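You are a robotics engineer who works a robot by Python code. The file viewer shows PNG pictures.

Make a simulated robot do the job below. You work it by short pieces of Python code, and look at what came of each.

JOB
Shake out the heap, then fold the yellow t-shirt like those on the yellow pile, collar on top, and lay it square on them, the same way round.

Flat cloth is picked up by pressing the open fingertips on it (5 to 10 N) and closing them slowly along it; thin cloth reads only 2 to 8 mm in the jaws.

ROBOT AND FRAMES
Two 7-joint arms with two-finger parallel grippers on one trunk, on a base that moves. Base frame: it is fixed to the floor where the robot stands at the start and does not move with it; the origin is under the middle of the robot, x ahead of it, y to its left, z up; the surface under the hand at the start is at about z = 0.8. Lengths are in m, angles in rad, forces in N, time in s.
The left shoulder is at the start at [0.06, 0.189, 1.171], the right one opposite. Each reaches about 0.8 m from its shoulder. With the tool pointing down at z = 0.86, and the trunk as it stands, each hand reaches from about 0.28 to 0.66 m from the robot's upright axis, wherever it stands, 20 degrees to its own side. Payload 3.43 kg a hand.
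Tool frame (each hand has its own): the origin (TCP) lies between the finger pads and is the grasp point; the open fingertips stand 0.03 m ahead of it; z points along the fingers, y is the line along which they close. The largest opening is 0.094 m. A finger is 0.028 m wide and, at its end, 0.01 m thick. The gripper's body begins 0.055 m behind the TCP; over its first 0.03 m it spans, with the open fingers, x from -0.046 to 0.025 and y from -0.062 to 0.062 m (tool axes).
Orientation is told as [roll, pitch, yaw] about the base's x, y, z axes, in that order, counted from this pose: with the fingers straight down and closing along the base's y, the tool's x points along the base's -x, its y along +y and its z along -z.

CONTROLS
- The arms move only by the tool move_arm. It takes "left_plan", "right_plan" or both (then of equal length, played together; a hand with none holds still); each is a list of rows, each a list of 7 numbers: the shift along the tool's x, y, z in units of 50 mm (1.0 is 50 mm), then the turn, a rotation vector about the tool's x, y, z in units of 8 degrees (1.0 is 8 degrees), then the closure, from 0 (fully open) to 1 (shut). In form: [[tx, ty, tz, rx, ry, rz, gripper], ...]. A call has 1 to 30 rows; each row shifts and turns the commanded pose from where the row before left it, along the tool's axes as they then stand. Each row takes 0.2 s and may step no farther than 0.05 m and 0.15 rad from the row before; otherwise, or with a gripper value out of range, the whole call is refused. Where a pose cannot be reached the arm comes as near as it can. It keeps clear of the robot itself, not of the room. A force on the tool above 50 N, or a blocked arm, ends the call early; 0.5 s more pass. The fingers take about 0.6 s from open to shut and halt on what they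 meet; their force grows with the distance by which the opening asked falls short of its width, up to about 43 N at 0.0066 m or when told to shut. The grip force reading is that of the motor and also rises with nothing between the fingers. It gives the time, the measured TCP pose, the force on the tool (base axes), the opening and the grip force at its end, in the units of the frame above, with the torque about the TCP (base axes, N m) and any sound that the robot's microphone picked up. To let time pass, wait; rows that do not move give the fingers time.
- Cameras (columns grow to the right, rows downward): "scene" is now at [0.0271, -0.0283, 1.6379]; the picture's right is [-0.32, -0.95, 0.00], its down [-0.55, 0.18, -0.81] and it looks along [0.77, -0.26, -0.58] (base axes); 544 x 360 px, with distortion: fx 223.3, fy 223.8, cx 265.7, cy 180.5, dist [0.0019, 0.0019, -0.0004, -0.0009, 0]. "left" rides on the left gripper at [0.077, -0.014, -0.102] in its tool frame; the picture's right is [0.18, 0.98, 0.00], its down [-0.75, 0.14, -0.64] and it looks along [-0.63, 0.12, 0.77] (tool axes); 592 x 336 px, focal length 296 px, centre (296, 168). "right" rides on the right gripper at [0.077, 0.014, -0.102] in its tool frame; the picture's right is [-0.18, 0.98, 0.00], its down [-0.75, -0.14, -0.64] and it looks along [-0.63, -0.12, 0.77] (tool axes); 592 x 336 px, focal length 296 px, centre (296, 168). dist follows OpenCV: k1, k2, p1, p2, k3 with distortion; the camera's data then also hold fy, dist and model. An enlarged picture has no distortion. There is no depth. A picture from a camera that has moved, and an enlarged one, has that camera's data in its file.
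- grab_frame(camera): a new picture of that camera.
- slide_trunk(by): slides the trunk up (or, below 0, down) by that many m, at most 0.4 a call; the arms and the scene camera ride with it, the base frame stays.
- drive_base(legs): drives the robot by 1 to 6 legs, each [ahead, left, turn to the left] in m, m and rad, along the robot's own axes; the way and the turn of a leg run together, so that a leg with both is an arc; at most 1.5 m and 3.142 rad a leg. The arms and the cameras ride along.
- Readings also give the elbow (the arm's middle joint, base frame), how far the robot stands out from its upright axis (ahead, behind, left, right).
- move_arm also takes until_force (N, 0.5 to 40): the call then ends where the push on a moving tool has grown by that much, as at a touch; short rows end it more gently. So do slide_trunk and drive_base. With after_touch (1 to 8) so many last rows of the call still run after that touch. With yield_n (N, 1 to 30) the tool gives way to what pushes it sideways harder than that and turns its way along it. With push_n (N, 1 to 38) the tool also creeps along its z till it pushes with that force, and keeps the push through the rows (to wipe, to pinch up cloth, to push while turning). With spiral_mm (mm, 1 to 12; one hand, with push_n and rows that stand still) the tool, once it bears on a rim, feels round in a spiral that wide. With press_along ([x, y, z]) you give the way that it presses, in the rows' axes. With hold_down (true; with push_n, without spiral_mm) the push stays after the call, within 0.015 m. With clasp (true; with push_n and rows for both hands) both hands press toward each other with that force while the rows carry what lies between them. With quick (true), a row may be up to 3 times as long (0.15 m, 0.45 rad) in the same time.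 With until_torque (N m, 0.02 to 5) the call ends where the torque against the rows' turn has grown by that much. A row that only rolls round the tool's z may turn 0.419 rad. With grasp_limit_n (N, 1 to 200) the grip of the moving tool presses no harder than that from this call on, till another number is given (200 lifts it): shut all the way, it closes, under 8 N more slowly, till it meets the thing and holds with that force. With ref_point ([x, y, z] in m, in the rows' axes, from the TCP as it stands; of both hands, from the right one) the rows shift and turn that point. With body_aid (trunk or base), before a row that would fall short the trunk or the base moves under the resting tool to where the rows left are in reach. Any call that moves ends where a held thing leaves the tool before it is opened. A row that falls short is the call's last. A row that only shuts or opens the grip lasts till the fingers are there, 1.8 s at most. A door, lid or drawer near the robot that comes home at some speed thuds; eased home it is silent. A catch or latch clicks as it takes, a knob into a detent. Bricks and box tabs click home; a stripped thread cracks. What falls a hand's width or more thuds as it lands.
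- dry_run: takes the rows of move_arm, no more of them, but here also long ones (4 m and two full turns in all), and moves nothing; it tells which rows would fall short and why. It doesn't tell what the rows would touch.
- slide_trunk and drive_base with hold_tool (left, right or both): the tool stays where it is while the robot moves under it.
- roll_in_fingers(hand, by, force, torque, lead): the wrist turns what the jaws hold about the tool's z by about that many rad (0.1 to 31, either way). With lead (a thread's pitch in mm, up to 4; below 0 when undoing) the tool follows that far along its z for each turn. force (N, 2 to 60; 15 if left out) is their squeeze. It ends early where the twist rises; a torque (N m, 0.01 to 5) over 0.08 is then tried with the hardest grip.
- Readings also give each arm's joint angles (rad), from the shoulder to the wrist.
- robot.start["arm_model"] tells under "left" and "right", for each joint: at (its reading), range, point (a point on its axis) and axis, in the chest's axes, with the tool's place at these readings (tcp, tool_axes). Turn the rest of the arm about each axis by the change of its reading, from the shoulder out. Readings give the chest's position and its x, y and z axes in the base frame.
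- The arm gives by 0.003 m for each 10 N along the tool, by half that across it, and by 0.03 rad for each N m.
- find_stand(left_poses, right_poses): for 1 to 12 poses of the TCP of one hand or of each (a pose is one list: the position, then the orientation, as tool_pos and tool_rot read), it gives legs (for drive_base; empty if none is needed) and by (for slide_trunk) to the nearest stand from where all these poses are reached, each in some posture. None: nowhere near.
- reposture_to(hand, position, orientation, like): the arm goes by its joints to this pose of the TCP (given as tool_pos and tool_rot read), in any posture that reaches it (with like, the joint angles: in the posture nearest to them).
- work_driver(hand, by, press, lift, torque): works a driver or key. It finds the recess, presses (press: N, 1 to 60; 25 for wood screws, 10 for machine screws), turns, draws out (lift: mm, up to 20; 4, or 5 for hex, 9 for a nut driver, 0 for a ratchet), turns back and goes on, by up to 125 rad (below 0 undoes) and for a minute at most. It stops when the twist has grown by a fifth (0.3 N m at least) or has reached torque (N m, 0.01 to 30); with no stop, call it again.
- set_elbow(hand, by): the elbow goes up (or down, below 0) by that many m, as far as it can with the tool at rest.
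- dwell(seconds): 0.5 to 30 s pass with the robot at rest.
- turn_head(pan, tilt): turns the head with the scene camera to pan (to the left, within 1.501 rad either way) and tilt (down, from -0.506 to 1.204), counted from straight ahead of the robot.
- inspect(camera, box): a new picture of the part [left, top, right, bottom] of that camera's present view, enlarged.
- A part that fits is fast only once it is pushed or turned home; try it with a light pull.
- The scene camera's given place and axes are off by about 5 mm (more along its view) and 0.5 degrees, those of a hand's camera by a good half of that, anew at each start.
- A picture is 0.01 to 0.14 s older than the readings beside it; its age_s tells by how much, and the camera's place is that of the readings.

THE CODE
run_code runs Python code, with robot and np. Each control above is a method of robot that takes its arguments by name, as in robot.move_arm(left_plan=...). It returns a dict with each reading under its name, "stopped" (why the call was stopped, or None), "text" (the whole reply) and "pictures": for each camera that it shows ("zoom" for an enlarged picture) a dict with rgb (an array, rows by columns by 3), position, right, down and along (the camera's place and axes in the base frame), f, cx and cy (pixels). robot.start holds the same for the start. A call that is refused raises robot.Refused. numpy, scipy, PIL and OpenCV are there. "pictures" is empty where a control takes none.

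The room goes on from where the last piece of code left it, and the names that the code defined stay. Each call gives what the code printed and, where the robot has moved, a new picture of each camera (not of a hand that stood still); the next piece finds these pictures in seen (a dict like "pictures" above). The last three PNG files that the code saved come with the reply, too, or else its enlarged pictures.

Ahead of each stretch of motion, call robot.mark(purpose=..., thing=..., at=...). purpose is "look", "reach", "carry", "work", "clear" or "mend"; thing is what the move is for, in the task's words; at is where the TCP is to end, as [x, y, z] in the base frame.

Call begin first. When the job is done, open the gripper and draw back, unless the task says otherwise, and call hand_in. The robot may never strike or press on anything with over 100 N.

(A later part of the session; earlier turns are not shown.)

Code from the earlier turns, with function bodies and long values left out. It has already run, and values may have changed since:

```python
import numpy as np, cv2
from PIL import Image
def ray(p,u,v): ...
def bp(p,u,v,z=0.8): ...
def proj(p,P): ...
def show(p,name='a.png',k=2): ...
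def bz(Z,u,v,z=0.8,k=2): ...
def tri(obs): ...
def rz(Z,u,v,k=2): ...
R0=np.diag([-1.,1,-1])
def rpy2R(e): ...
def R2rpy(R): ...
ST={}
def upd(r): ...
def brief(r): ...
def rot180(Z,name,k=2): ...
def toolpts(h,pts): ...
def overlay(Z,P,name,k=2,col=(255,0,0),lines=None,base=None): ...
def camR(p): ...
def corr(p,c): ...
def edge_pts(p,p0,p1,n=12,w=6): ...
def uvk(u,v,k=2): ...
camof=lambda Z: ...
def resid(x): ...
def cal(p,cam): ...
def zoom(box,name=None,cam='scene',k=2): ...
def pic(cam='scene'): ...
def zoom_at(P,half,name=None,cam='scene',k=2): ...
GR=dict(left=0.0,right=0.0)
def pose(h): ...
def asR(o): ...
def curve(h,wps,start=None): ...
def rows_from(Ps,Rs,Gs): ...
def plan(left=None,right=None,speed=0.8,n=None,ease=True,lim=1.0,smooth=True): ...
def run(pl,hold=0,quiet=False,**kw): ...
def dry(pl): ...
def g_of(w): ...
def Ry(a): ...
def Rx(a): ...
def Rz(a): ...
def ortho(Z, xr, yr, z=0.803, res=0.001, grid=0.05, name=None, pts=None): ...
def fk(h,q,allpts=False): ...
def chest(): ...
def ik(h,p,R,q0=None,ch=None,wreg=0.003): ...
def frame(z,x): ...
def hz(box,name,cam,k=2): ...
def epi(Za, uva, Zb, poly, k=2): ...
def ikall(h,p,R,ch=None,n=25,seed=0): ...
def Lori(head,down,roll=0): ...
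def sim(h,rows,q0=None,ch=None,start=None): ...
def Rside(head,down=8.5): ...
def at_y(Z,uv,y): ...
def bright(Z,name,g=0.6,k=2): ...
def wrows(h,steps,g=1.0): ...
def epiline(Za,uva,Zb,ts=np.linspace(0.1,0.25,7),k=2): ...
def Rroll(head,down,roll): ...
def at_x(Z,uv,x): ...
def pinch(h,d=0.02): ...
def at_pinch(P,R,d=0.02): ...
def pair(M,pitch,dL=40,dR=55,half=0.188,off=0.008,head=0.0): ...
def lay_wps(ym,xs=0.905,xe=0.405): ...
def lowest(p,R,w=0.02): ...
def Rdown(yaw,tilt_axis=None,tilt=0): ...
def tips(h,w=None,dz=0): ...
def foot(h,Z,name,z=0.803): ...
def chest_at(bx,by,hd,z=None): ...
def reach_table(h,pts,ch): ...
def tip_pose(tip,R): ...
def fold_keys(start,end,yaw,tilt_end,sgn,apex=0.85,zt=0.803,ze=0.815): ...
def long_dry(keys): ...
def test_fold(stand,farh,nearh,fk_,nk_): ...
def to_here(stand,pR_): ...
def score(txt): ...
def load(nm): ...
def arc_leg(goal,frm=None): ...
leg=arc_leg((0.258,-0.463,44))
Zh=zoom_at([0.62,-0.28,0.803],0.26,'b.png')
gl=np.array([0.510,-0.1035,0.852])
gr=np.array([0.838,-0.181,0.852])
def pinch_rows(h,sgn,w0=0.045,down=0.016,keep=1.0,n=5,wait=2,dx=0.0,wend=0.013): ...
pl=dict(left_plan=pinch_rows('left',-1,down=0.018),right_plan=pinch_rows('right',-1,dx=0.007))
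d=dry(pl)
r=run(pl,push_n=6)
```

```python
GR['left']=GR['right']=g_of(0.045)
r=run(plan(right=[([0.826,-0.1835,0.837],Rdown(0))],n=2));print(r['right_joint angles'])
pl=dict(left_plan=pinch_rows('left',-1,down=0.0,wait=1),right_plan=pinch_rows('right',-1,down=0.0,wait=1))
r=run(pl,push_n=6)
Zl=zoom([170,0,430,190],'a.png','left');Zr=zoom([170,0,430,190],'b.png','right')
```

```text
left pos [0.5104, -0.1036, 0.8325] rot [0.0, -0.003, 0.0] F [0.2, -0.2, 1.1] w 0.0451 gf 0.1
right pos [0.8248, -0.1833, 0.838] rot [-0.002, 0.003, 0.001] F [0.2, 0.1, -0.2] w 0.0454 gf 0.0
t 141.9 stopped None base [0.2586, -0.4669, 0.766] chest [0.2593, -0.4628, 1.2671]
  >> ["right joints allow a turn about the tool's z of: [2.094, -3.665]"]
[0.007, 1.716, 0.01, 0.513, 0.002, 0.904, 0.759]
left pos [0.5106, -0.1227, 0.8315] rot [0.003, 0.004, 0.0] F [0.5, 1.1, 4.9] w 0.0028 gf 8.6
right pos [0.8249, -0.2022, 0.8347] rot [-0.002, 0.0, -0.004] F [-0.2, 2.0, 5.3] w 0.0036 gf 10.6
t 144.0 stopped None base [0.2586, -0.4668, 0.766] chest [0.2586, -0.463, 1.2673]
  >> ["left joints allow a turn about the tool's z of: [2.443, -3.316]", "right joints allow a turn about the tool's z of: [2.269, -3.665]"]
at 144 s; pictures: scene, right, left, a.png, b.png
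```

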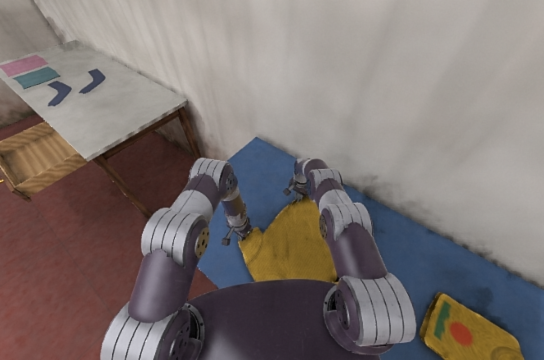

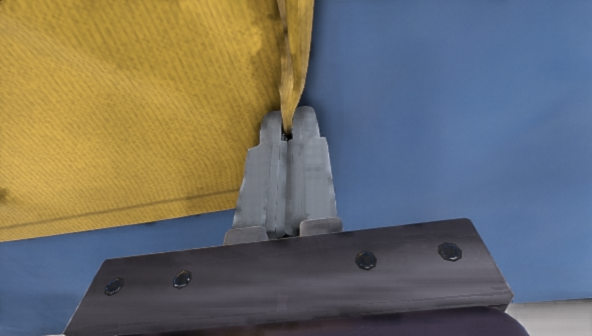

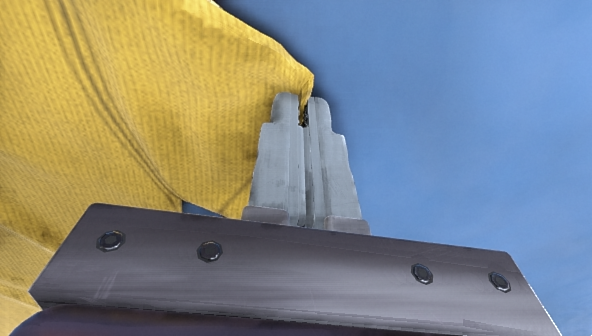

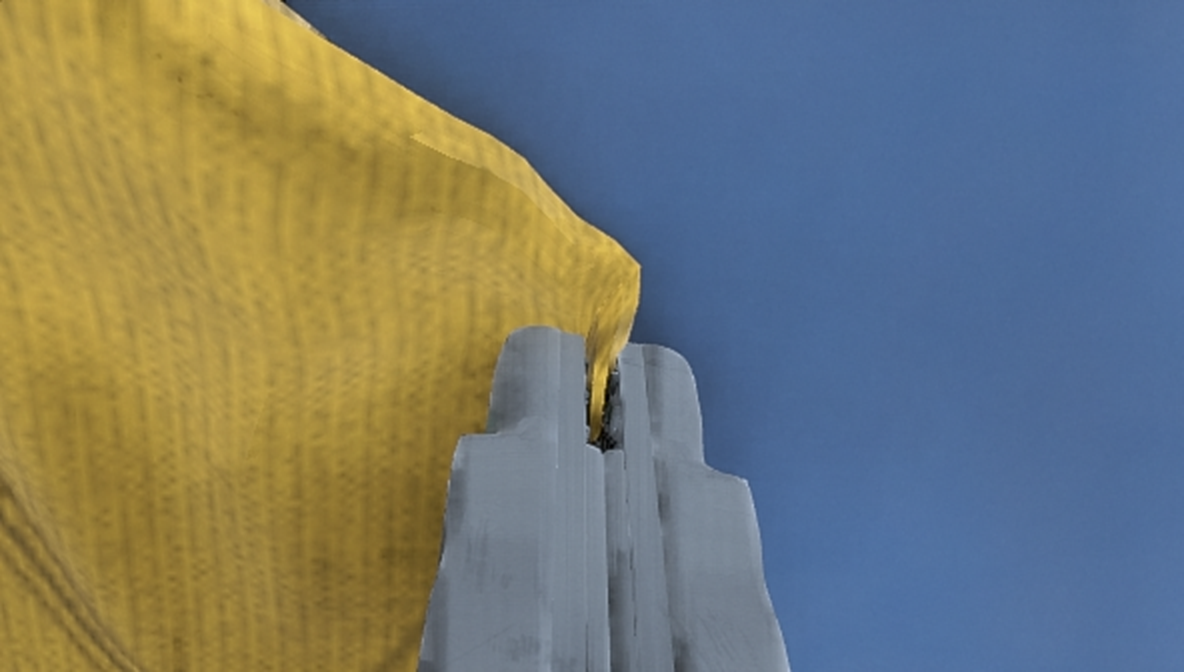

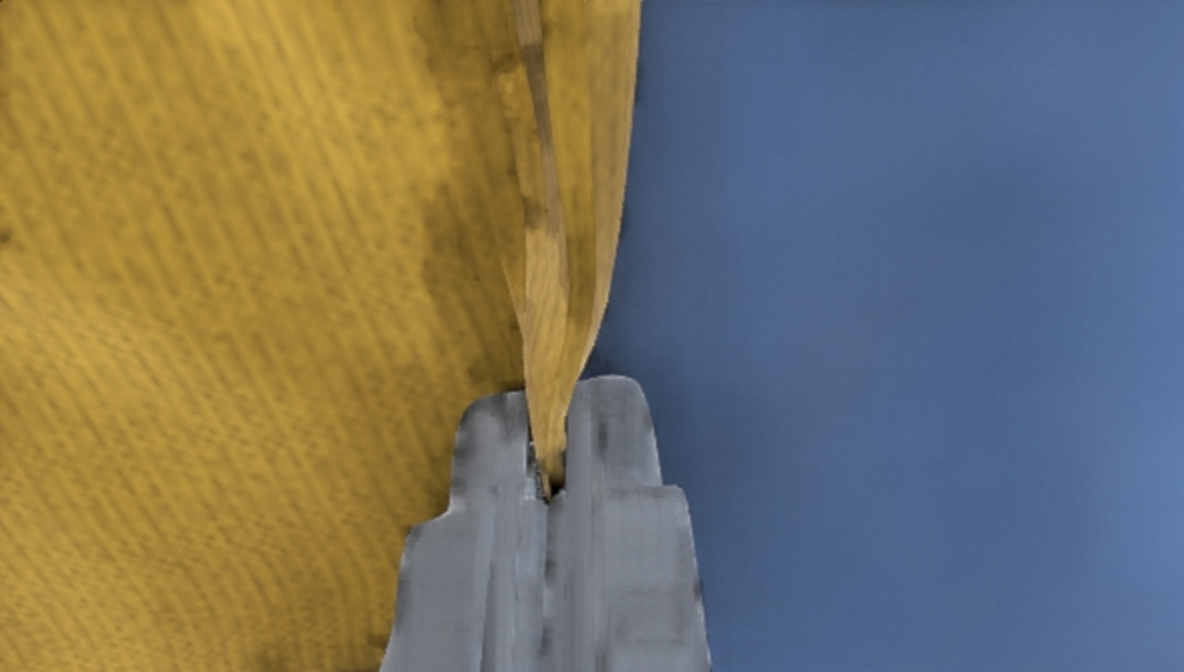

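```python
def tipxy(h): p,R=pose(h);return (p+0.03*R[:,2])
tl,tr=tipxy('left'),tipxy('right')
nk_=fold_keys(tl[:2],(0.516,-0.385),0,18,1,zt=tl[2],ze=0.819);fk_=fold_keys(tr[:2],(0.827,-0.291),0,25,1,apex=0.9,zt=tr[2],ze=0.818)
pl=plan(left=nk_[1:],right=fk_[1:],speed=0.55)
d=dry(pl)
if 'every row' in d['text']:
    robot.mark(purpose='work',thing='fold the left side of the yellow t-shirt in',at=nk_[-1][0].tolist())
    r=run(pl)
    Zh=zoom_at([0.64,-0.30,0.803],0.24,'b.png')
    ortho(Zh,(0.34,0.92),(-0.60,-0.10),0.808,0.0007,name='a.png');
```

```text
16 rows: left hand would fall short: row 14, 15, 16 (row 14: the arm would meet the robot's body; short by 0.003 m and 0.0 rad; the last pose is in reach with the trunk moved by -0.5 m; with body_aid the robot looks for a place from which the rows are in reach)
at 144 s; pictures: scene
```

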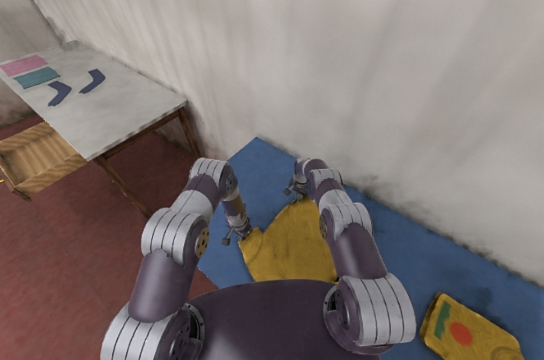

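```python
def fold_keys(start,end,yaw,tilt_end,sgn,apex=0.85,zt=0.803,ze=0.815,back=0):
    s_=np.array(start);e=np.array(end);rad=np.linalg.norm(e-s_)/2;out=[]
    for a in (0,35,70,105,140,165,180):
        u=(1-np.cos(np.radians(a)))/2;xy=s_+u*(e-s_);z=zt+u*(ze-zt)+apex*rad*np.sin(np.radians(a));f=max(0,(a-50)/130)
        R=Ry(np.radians(back*f))@Rx(np.radians(sgn*tilt_end*f))@Rdown(yaw)
        out.append(tip_pose([xy[0],xy[1],z],R))
    return out
for tilt,back in ((18,6),(15,6),(15,10),(10,6),(8,0)):
    nk_=fold_keys(tl[:2],(0.516,-0.385),0,tilt,1,zt=tl[2],ze=0.819,back=back)
    pl=plan(left=nk_[1:],right=fk_[1:],speed=0.55)
    print(tilt,back,end=' ');d=dry(pl)
    if 'every row' in d['text']: break
if 'every row' in d['text']:
    robot.mark(purpose='work',thing='fold the left side of the yellow t-shirt in',at=nk_[-1][0].tolist())
    r=run(pl)
    Zh=zoom_at([0.64,-0.30,0.803],0.24,'b.png')
    ortho(Zh,(0.34,0.92),(-0.60,-0.10),0.808,0.0007,name='a.png');
```

```text
18 6 16 rows: every row is in reach
left pos [0.5182, -0.3943, 0.8459] rot [0.309, 0.101, 0.0] F [0.5, -0.1, 0.2] w 0.0027 gf 7.4
right pos [0.8271, -0.3046, 0.8423] rot [0.438, 0.004, 0.002] F [0.3, 0.0, 0.6] w 0.0036 gf 10.9
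t 149.4 stopped None base [0.2586, -0.4669, 0.766] chest [0.2596, -0.4649, 1.2703]
  >> ["left joints allow a turn about the tool's z of: [3.84, -1.745]", "right joints allow a turn about the tool's z of: [3.84, -2.793]"]
at 149 s; pictures: scene, right, left, b.png, a.png
```

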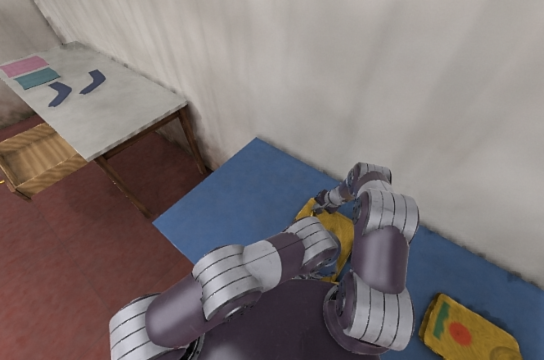

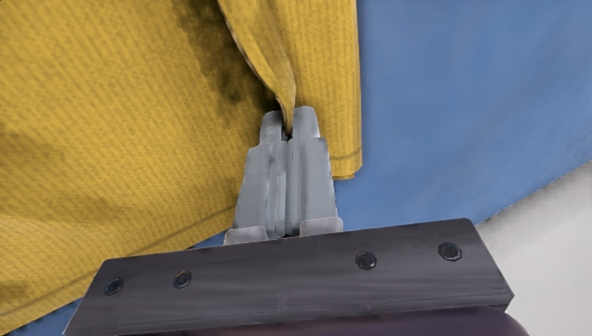

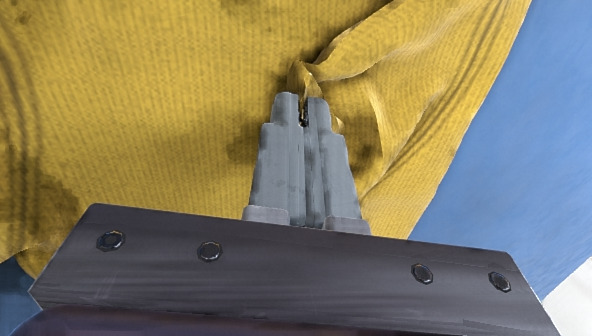

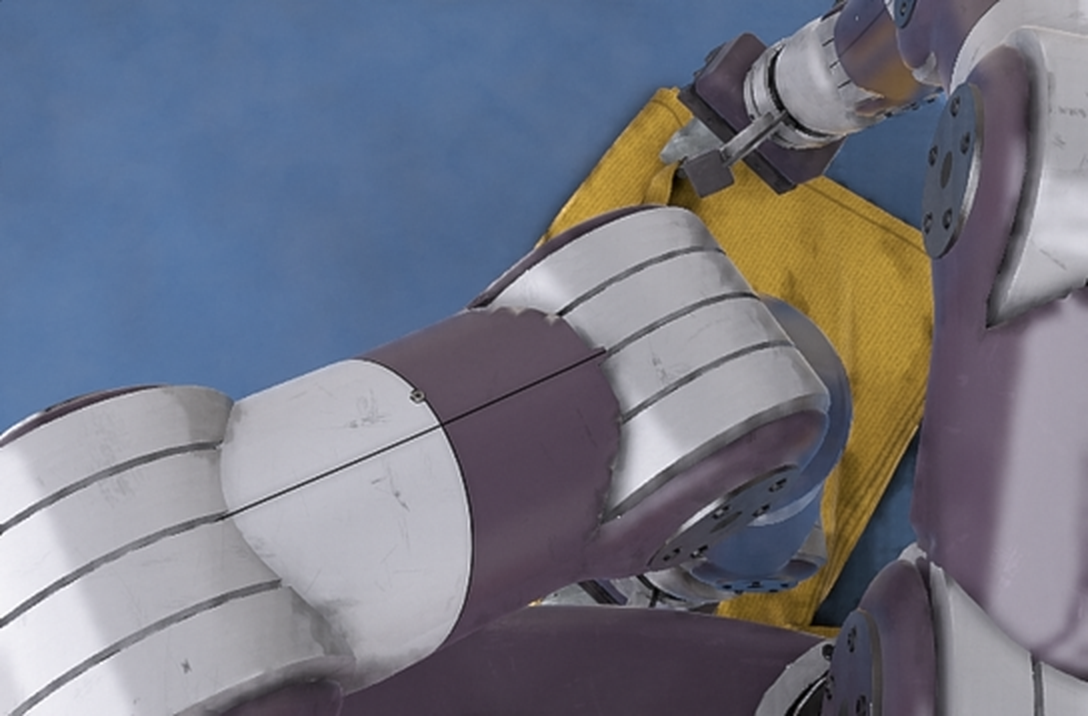

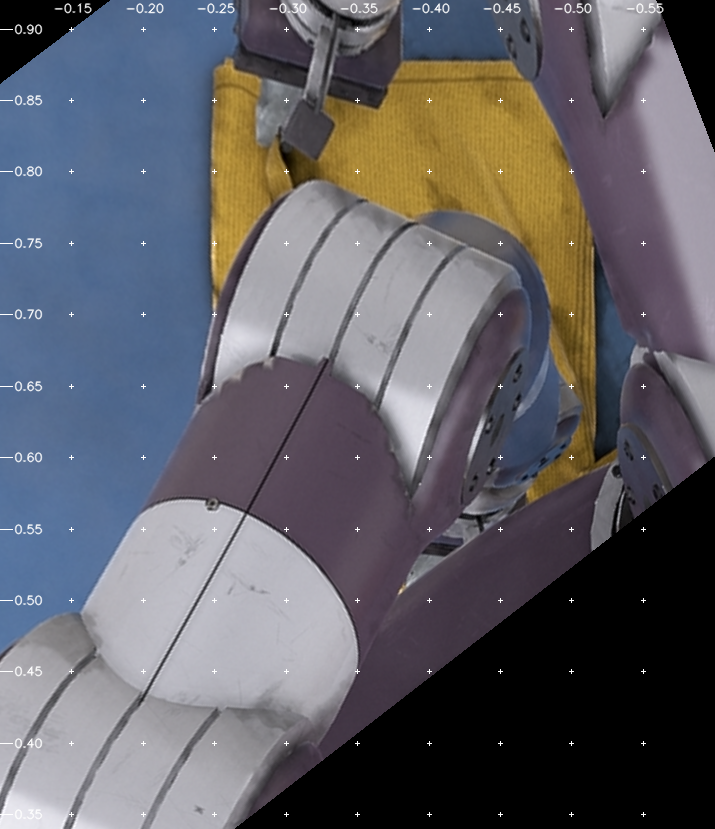

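```python
PL=pic('left');PR=pic('right')
a=ortho(PL,(0.38,0.90),(-0.56,-0.2),0.808,0.0007);b=ortho(PR,(0.38,0.90),(-0.56,-0.2),0.808,0.0007)
Image.fromarray(np.hstack([a,b])).save('a.png')
Zl=zoom([250,0,560,240],'b.png','left')
```

```text
at 149 s; pictures: a.png, b.png
```

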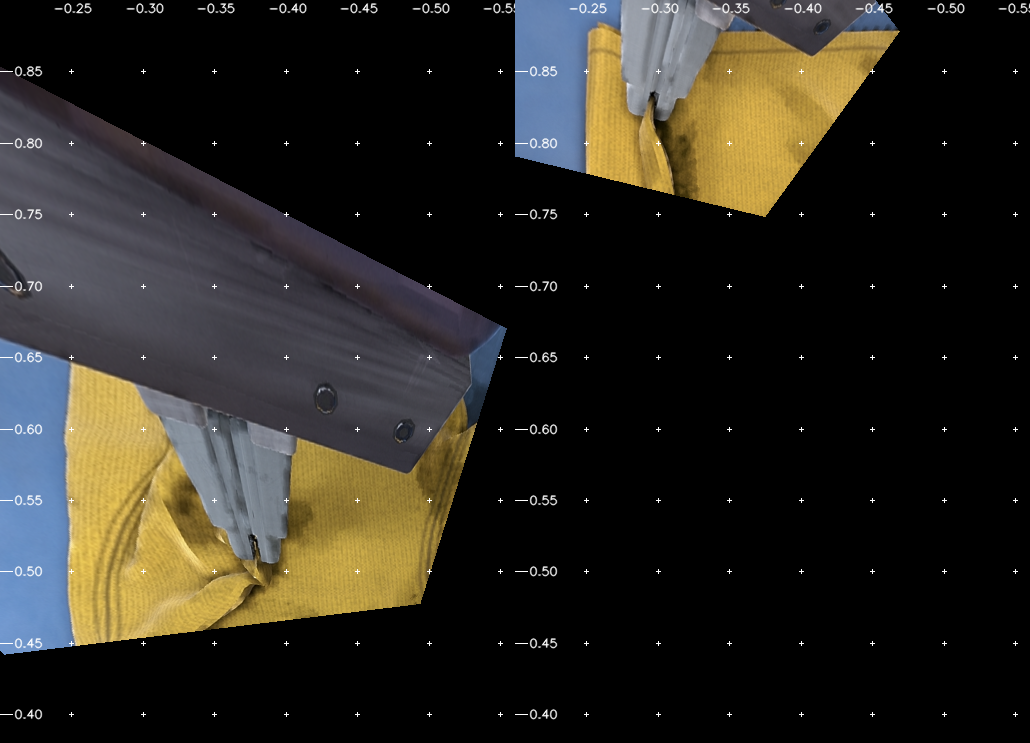

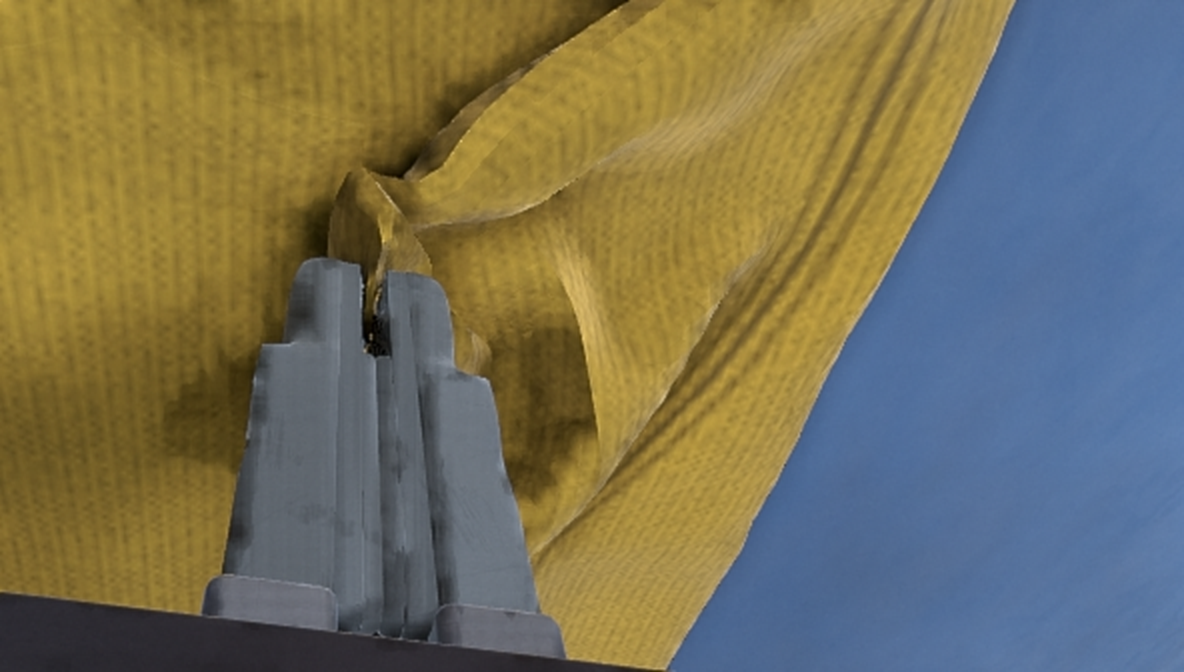

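```python
tl,tr=tipxy('left'),tipxy('right');pR,RR_=pose('right')
Rl=Ry(np.radians(9))@Rx(np.radians(12))@R0
g=g_of(0.035)
wl=[tip_pose(tl+[0.002,-0.014,0.0],Rl)+(1.0,),tip_pose(tl+[0.002,-0.029,0.003],Ry(np.radians(10))@Rx(np.radians(8))@R0)+(g,),tip_pose(tl+[0.012,-0.034,0.04],Ry(np.radians(9))@Rx(np.radians(3))@R0)+(g,),([0.60,-0.30,0.96],Rdown(20),g_of(0.045))]
wr=[(pR+[0,-0.001,0],None,1.0),(pR+[0,-0.017,0.0],None,g),(pR+[0,-0.035,0.04],None,g),([0.80,-0.46,0.96],Rdown(20),g_of(0.045))]
pl1=plan(left=wl[:1],right=wr[:1],n=2)
ST0=dict(ST)
d=dry(plan(left=wl,right=wr,speed=0.7))
if 'every row' in d['text']:
    r=run(pl1,quiet=True)
    robot.mark(purpose='clear',thing='let go of the folded left side',at=[0.60,-0.30,0.96])
    pl=plan(left=wl[1:],right=wr[1:],speed=0.6)
    for k in pl: pl[k][0][6]=g_of(0.022);pl[k][1][6]=g
    r=run(pl)
    Zh=zoom_at([0.64,-0.30,0.803],0.24,'b.png')
    ortho(Zh,(0.34,0.92),(-0.60,-0.10),0.808,0.0007,name='a.png');
```

```text
10 rows: every row is in reach
  >> ["left joints allow a turn about the tool's z of: [3.665, -2.269]", "right joints allow a turn about the tool's z of: [3.84, -2.793]"]
left pos [0.5999, -0.2989, 0.9594] rot [-0.009, 0.005, 0.345] F [0.2, -0.2, 0.2] w 0.0452 gf 0.2
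right pos [0.8002, -0.4596, 0.9601] rot [0.001, 0.0, 0.345] F [0.2, 0.0, 0.3] w 0.0447 gf 0.1
t 152.9 stopped None base [0.2586, -0.4669, 0.766] chest [0.2596, -0.4644, 1.2703]
  >> ["left joints allow a turn about the tool's z of: [3.316, -2.618]", "right joints allow a turn about the tool's z of: [2.967, -2.793]"]
at 153 s; pictures: scene, right, left, b.png, a.png
```

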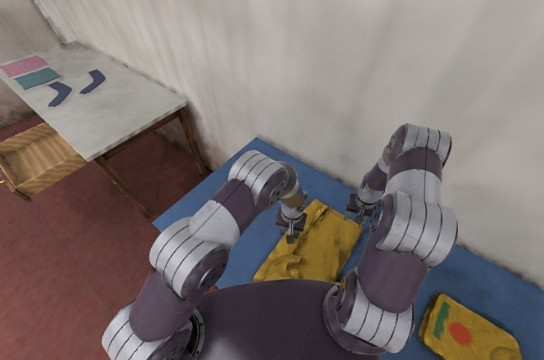

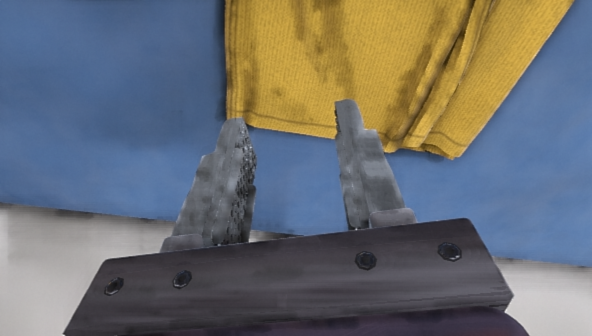

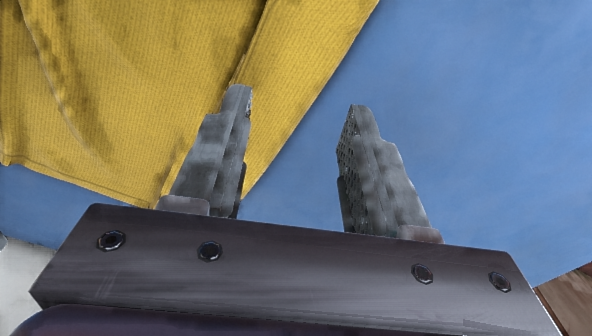

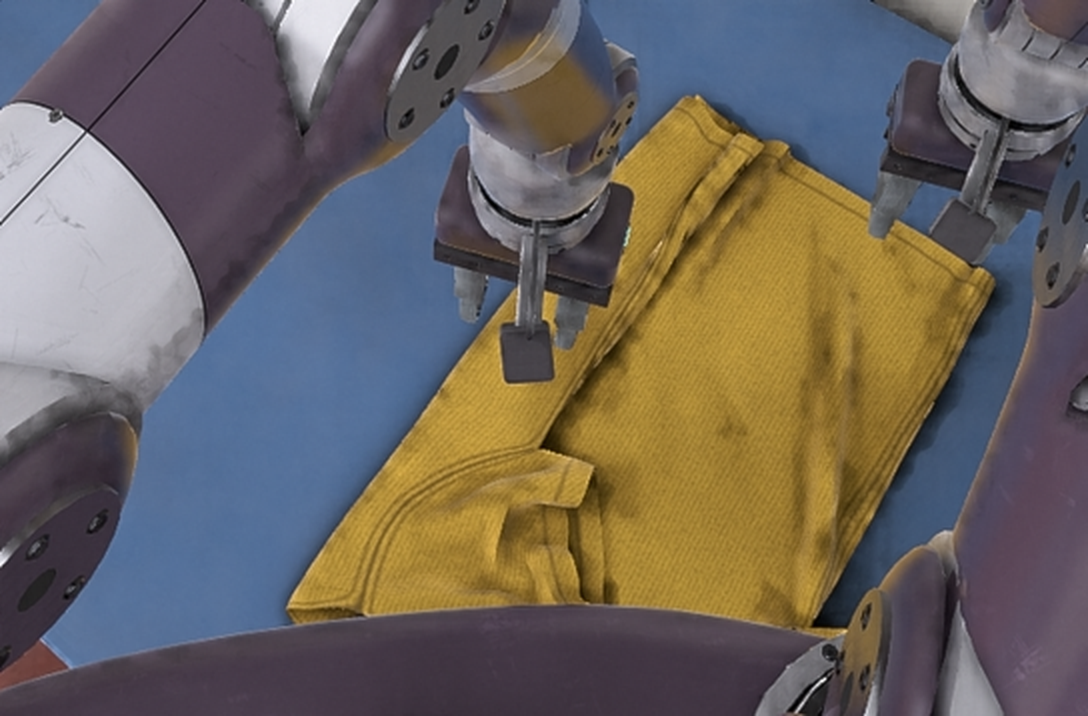

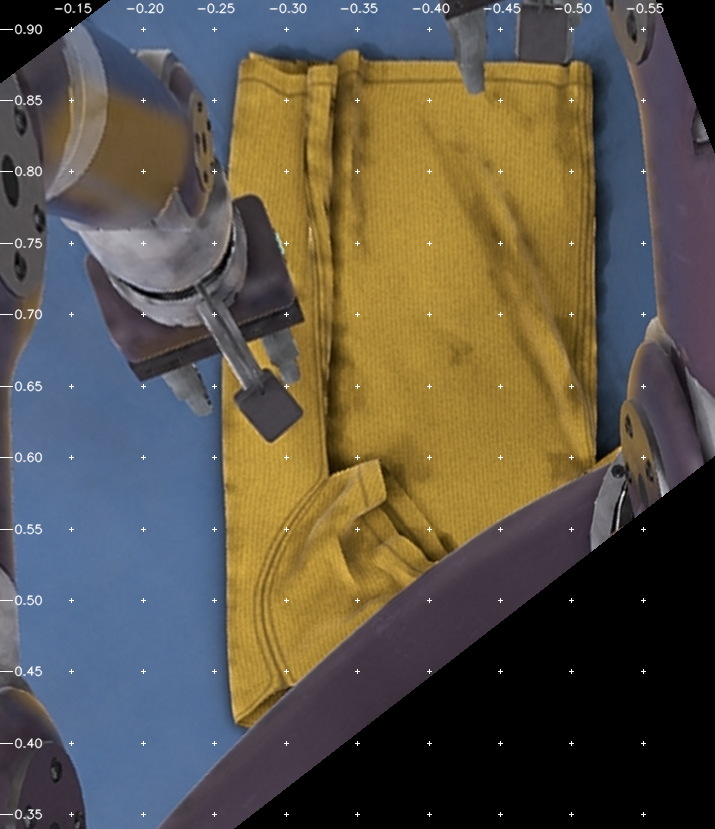

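```python
robot.mark(purpose='reach',thing='right sleeve and hem corner of the yellow t-shirt',at=[0.826,-0.51,0.835])
leg=arc_leg((0.259,-0.236,-44));print(leg)
r=upd(robot.drive_base(legs=[leg]));brief(r)
Zh=zoom_at([0.62,-0.42,0.803],0.26,'b.png')
ortho(Zh,(0.34,0.92),(-0.70,-0.2),0.805,0.0007,name='a.png');
```

```text
[0.00019392576301181376, 0.25519413931967416, -1.533944870877505]
left pos [0.4287, -0.5755, 0.9596] rot [-0.005, 0.004, -1.213] F [-0.4, -0.2, 0.1] w 0.0452 gf 0.1
right pos [0.2712, -0.778, 0.9602] rot [0.002, 0.002, -1.213] F [0.4, -0.2, 0.3] w 0.0447 gf 0.1
t 156.9 stopped None base [0.2601, -0.2358, -0.791] chest [0.2586, -0.2371, 1.2703]
at 157 s; pictures: scene, right, left, b.png, a.png
```

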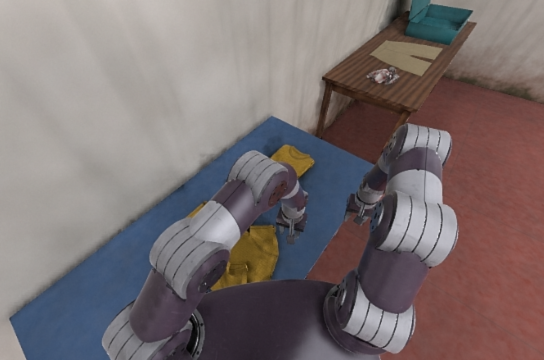

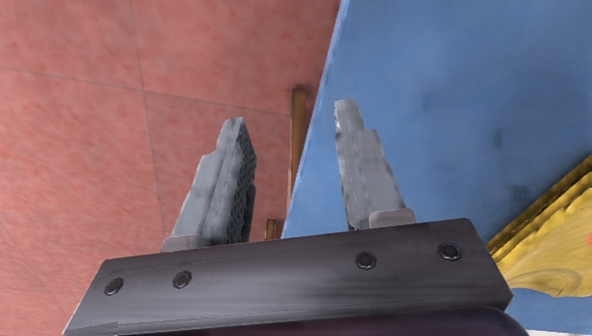

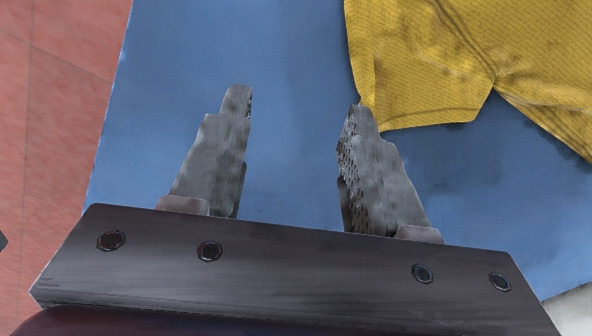

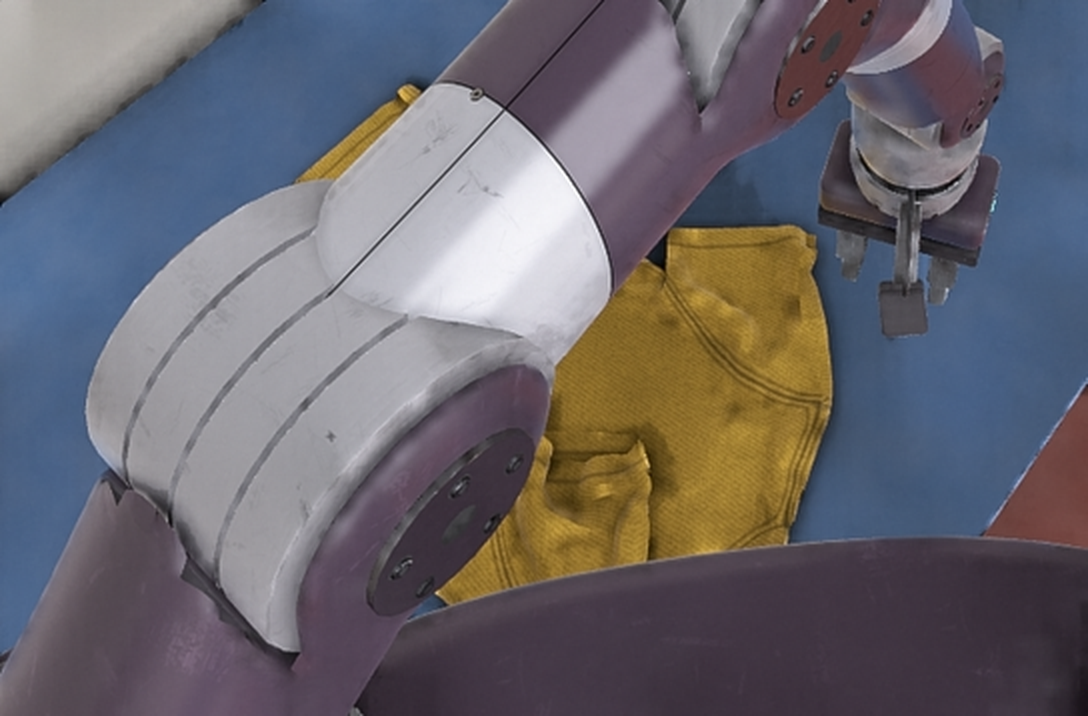

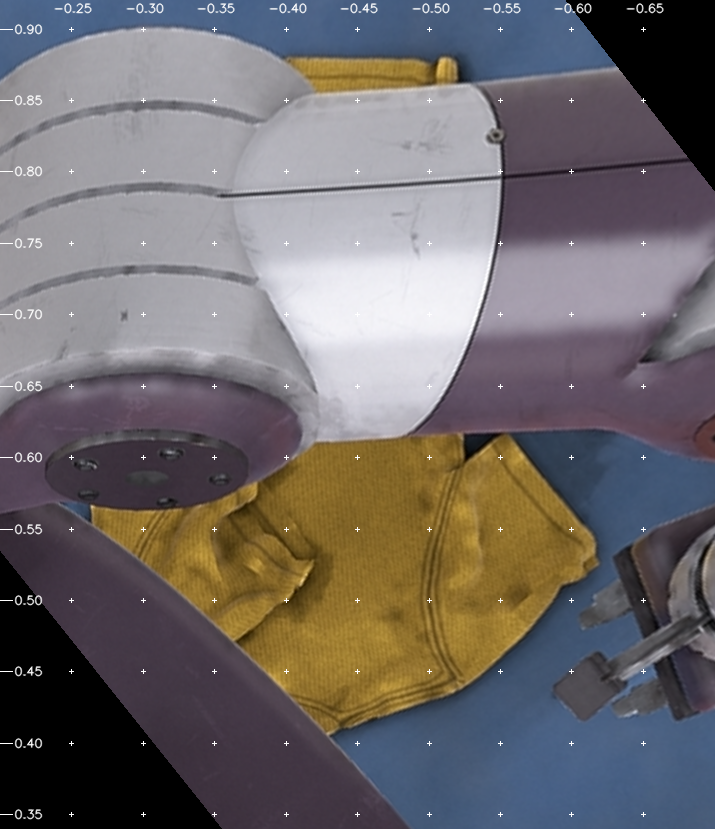

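```python
gl=np.array([0.826,-0.5115,0.85]);gr=np.array([0.529,-0.6075,0.852])
pl=plan(left=[([0.66,-0.53,0.945],Rdown(-25)),([0.80,-0.513,0.885],Rdown(-3)),(gl,Rdown(0))],right=[([0.40,-0.69,0.945],Rdown(-30)),([0.515,-0.615,0.89],Rdown(-3)),(gr,Rdown(0))],speed=0.9)
d=dry(pl)
if 'every row' in d['text']:
    r=run(pl);print(r['left_joint angles'])
    Zl=zoom([170,0,430,190],None,'left');Zr=zoom([170,0,430,190],None,'right')
    foot('left',Zl,'a.png');foot('right',Zr,'b.png')
    Zh=zoom_at([0.62,-0.42,0.803],0.24)
    ortho(Zh,(0.34,0.92),(-0.70,-0.2),0.805,0.0007,name='c.png');
```

```text
12 rows: every row is in reach
left pos [0.8259, -0.5124, 0.8498] rot [0.0, 0.005, 0.0] F [-0.1, 0.0, 0.2] w 0.0452 gf 0.0
right pos [0.5286, -0.6085, 0.8511] rot [-0.002, 0.0, 0.0] F [0.5, -0.3, -0.1] w 0.0447 gf 0.1
t 160.5 stopped None base [0.26, -0.2359, -0.791] chest [0.261, -0.2367, 1.2703]
  >> ["left joints allow a turn about the tool's z of: [3.665, -2.269]", "right joints allow a turn about the tool's z of: [3.491, -2.443]"]
[0.035, 1.621, 0.026, 0.675, 0.005, 0.822, 0.75]
at 160 s; pictures: scene, right, left, a.png, b.png, c.png
```

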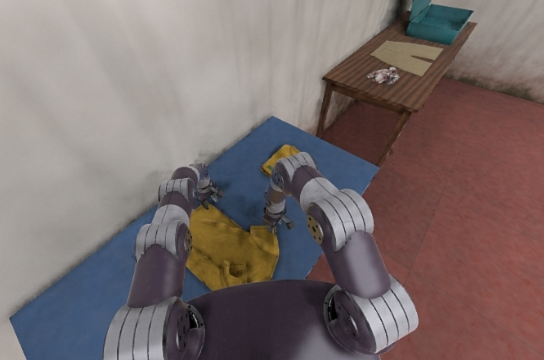

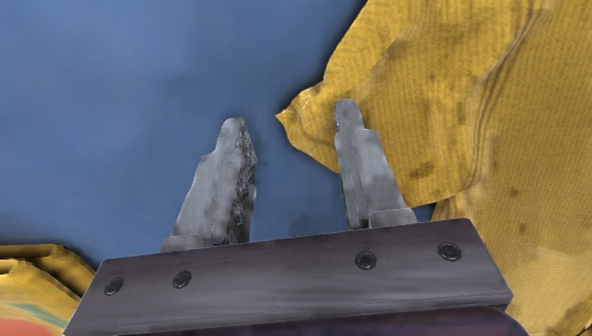

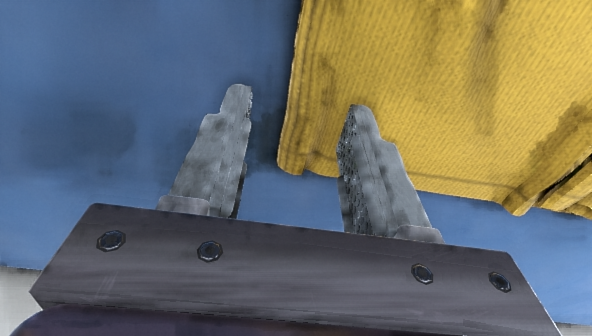

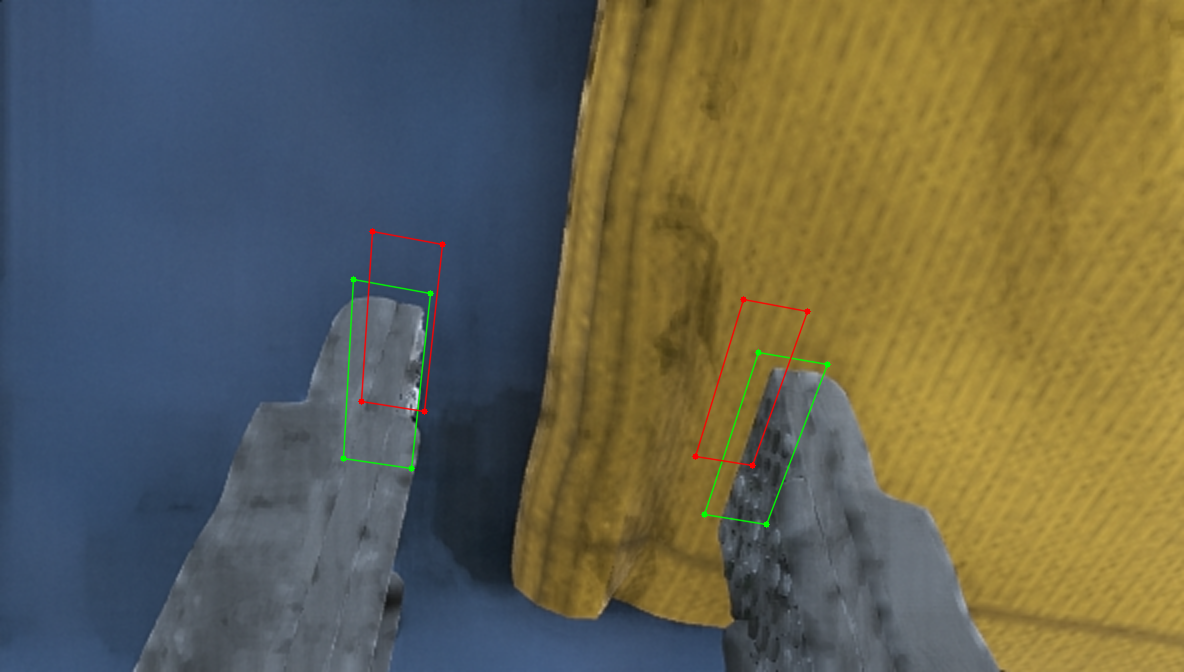

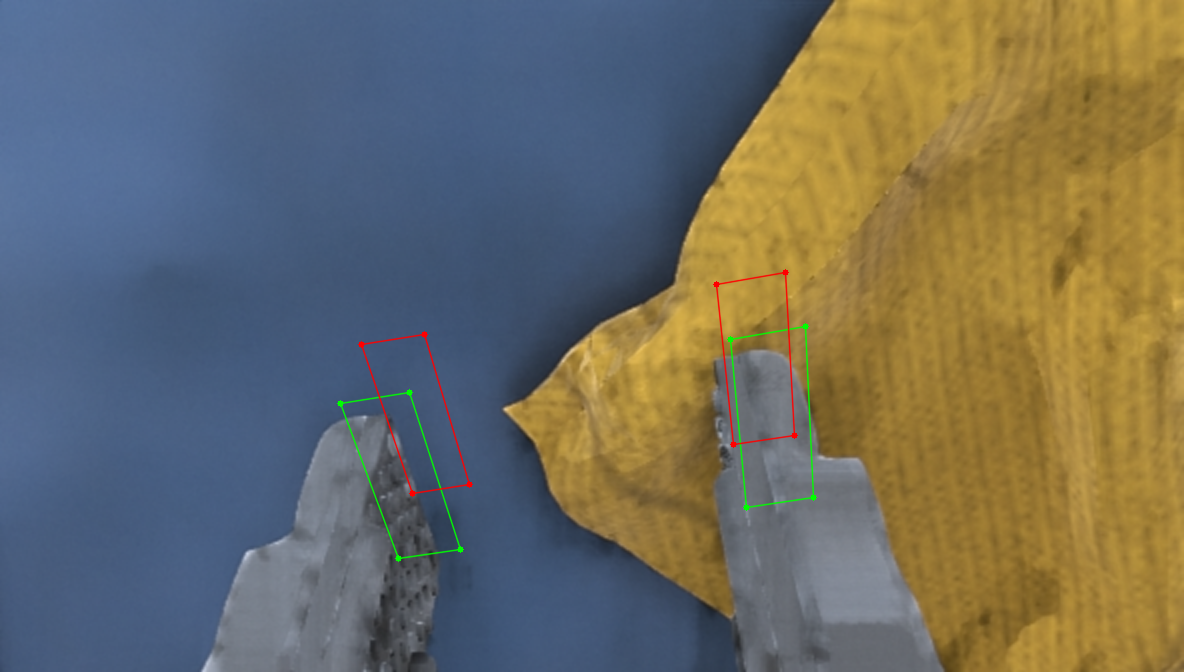

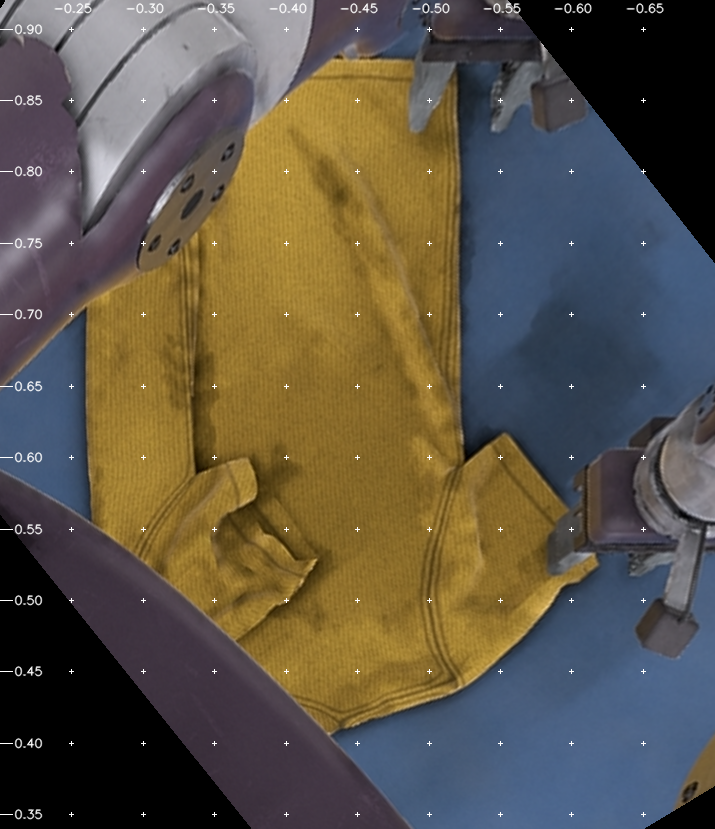

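```python
r=run(plan(left=[([0.825,-0.5125,0.836],Rdown(0))],right=[([0.529,-0.610,0.838],Rdown(0))],n=2),quiet=True)
r=run(dict(left_plan=pinch_rows('left',1,down=0.0,wait=1),right_plan=pinch_rows('right',1,down=0.0,wait=1)),push_n=6)
Zl=zoom([170,0,430,190],'a.png','left');Zr=zoom([170,0,430,190],'b.png','right')
```

```text
>> ["left joints allow a turn about the tool's z of: [3.665, -2.269]", "right joints allow a turn about the tool's z of: [3.491, -2.443]"]
left pos [0.8249, -0.4937, 0.8295] rot [-0.002, -0.004, 0.0] F [-0.8, -1.7, 5.4] w 0.0038 gf 10.4
right pos [0.5293, -0.5907, 0.8335] rot [-0.004, 0.0, -0.002] F [0.7, -1.5, 6.0] w 0.0028 gf 43.0
t 163.6 stopped None base [0.26, -0.236, -0.791] chest [0.2601, -0.2364, 1.2703]
  >> ["left joints allow a turn about the tool's z of: [3.665, -2.269]", "right joints allow a turn about the tool's z of: [3.491, -2.443]"]
at 164 s; pictures: scene, right, left, a.png, b.png
```

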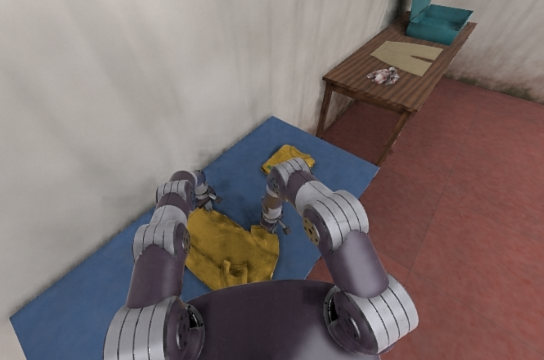

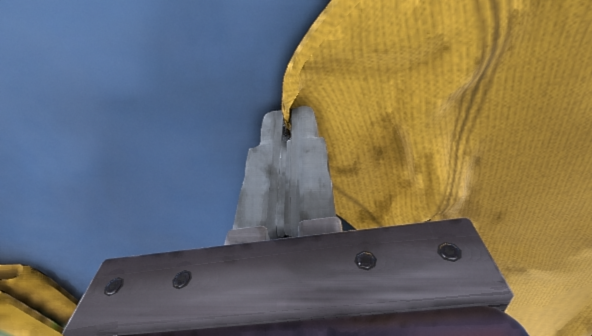

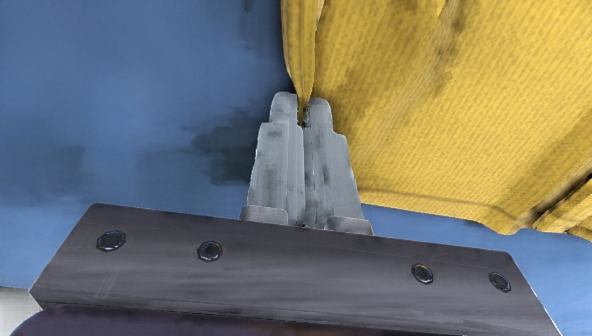

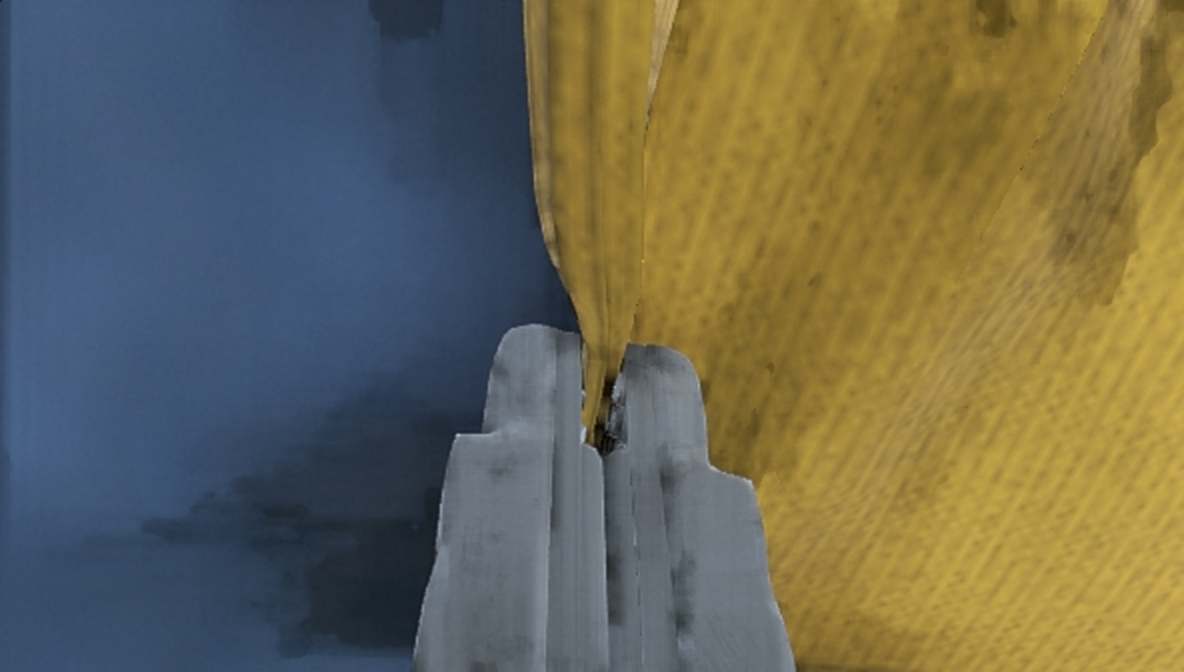

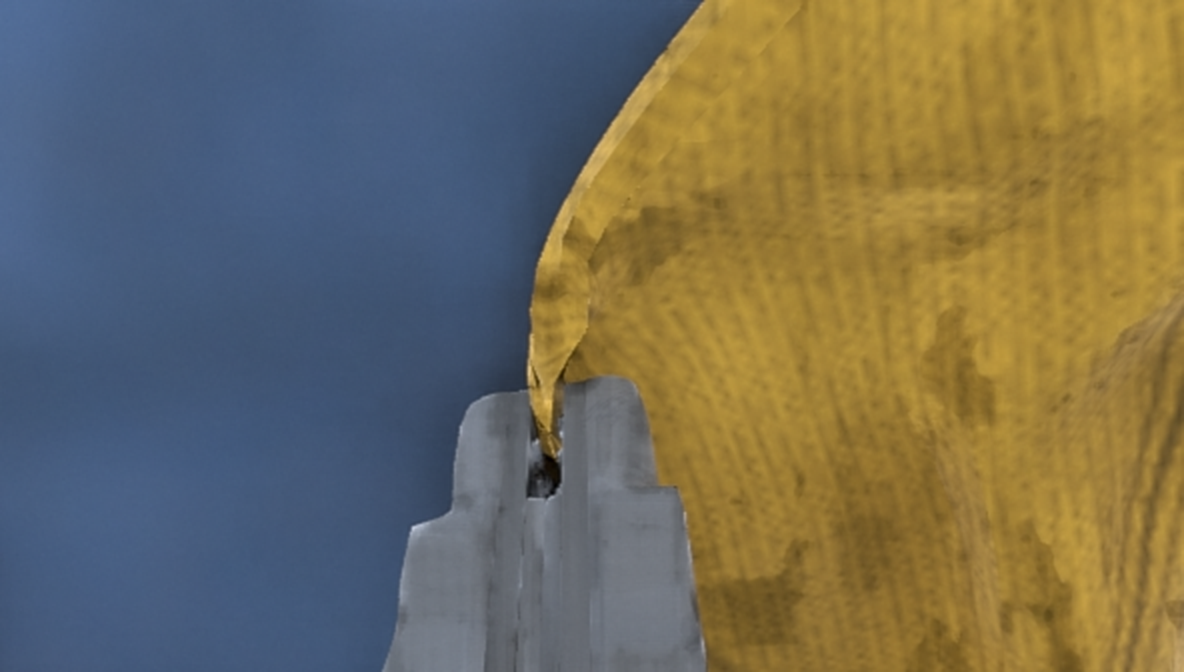

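```python
tl,tr=tipxy('left'),tipxy('right')
sl=tl+[0,-0.010,0.006];sr=tr+[-0.002,-0.007,0.006]
fk_=fold_keys(sl[:2],(0.825,-0.423),0,25,-1,apex=0.85,zt=sl[2],ze=0.817)
for tilt,back in ((18,6),(18,10),(15,10),(10,8),(8,4)):
    nk_=fold_keys(sr[:2],(0.525,-0.322),0,tilt,-1,apex=0.82,zt=sr[2],ze=0.83,back=back)
    pl=plan(left=fk_,right=nk_,speed=0.5)
    print(tilt,back,end=' ');d=dry(pl)
    if 'every row' in d['text']: break
if 'every row' in d['text']:
    robot.mark(purpose='work',thing='fold the right side of the yellow t-shirt in',at=nk_[-1][0].tolist())
    r=run(pl)
    PL=pic('left');PR=pic('right');Zh=zoom_at([0.64,-0.40,0.803],0.24)
    a=ortho([PL,PR],(0.38,0.90),(-0.54,-0.2),0.808,0.0007);b=ortho(Zh,(0.38,0.90),(-0.54,-0.2),0.808,0.0007);c_=ortho([PL],(0.38,0.90),(-0.54,-0.2),0.808,0.0007)
    Image.fromarray(np.hstack([a,b,c_])).save('a.png')
```

```text
18 6 18 rows: every row is in reach
left pos [0.8251, -0.4089, 0.8424] rot [-0.438, 0.002, -0.002] F [0.5, -0.2, 0.5] w 0.0036 gf 10.1
right pos [0.5273, -0.3118, 0.8571] rot [-0.306, 0.105, 0.004] F [0.2, -0.2, 0.3] w 0.0027 gf 42.8
t 167.7 stopped None base [0.26, -0.2359, -0.791] chest [0.2612, -0.2345, 1.2702]
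  >> ["left joints allow a turn about the tool's z of: [2.793, -3.84]", "right joints allow a turn about the tool's z of: [1.745, -3.84]"]
at 168 s; pictures: scene, right, left, a.png
```

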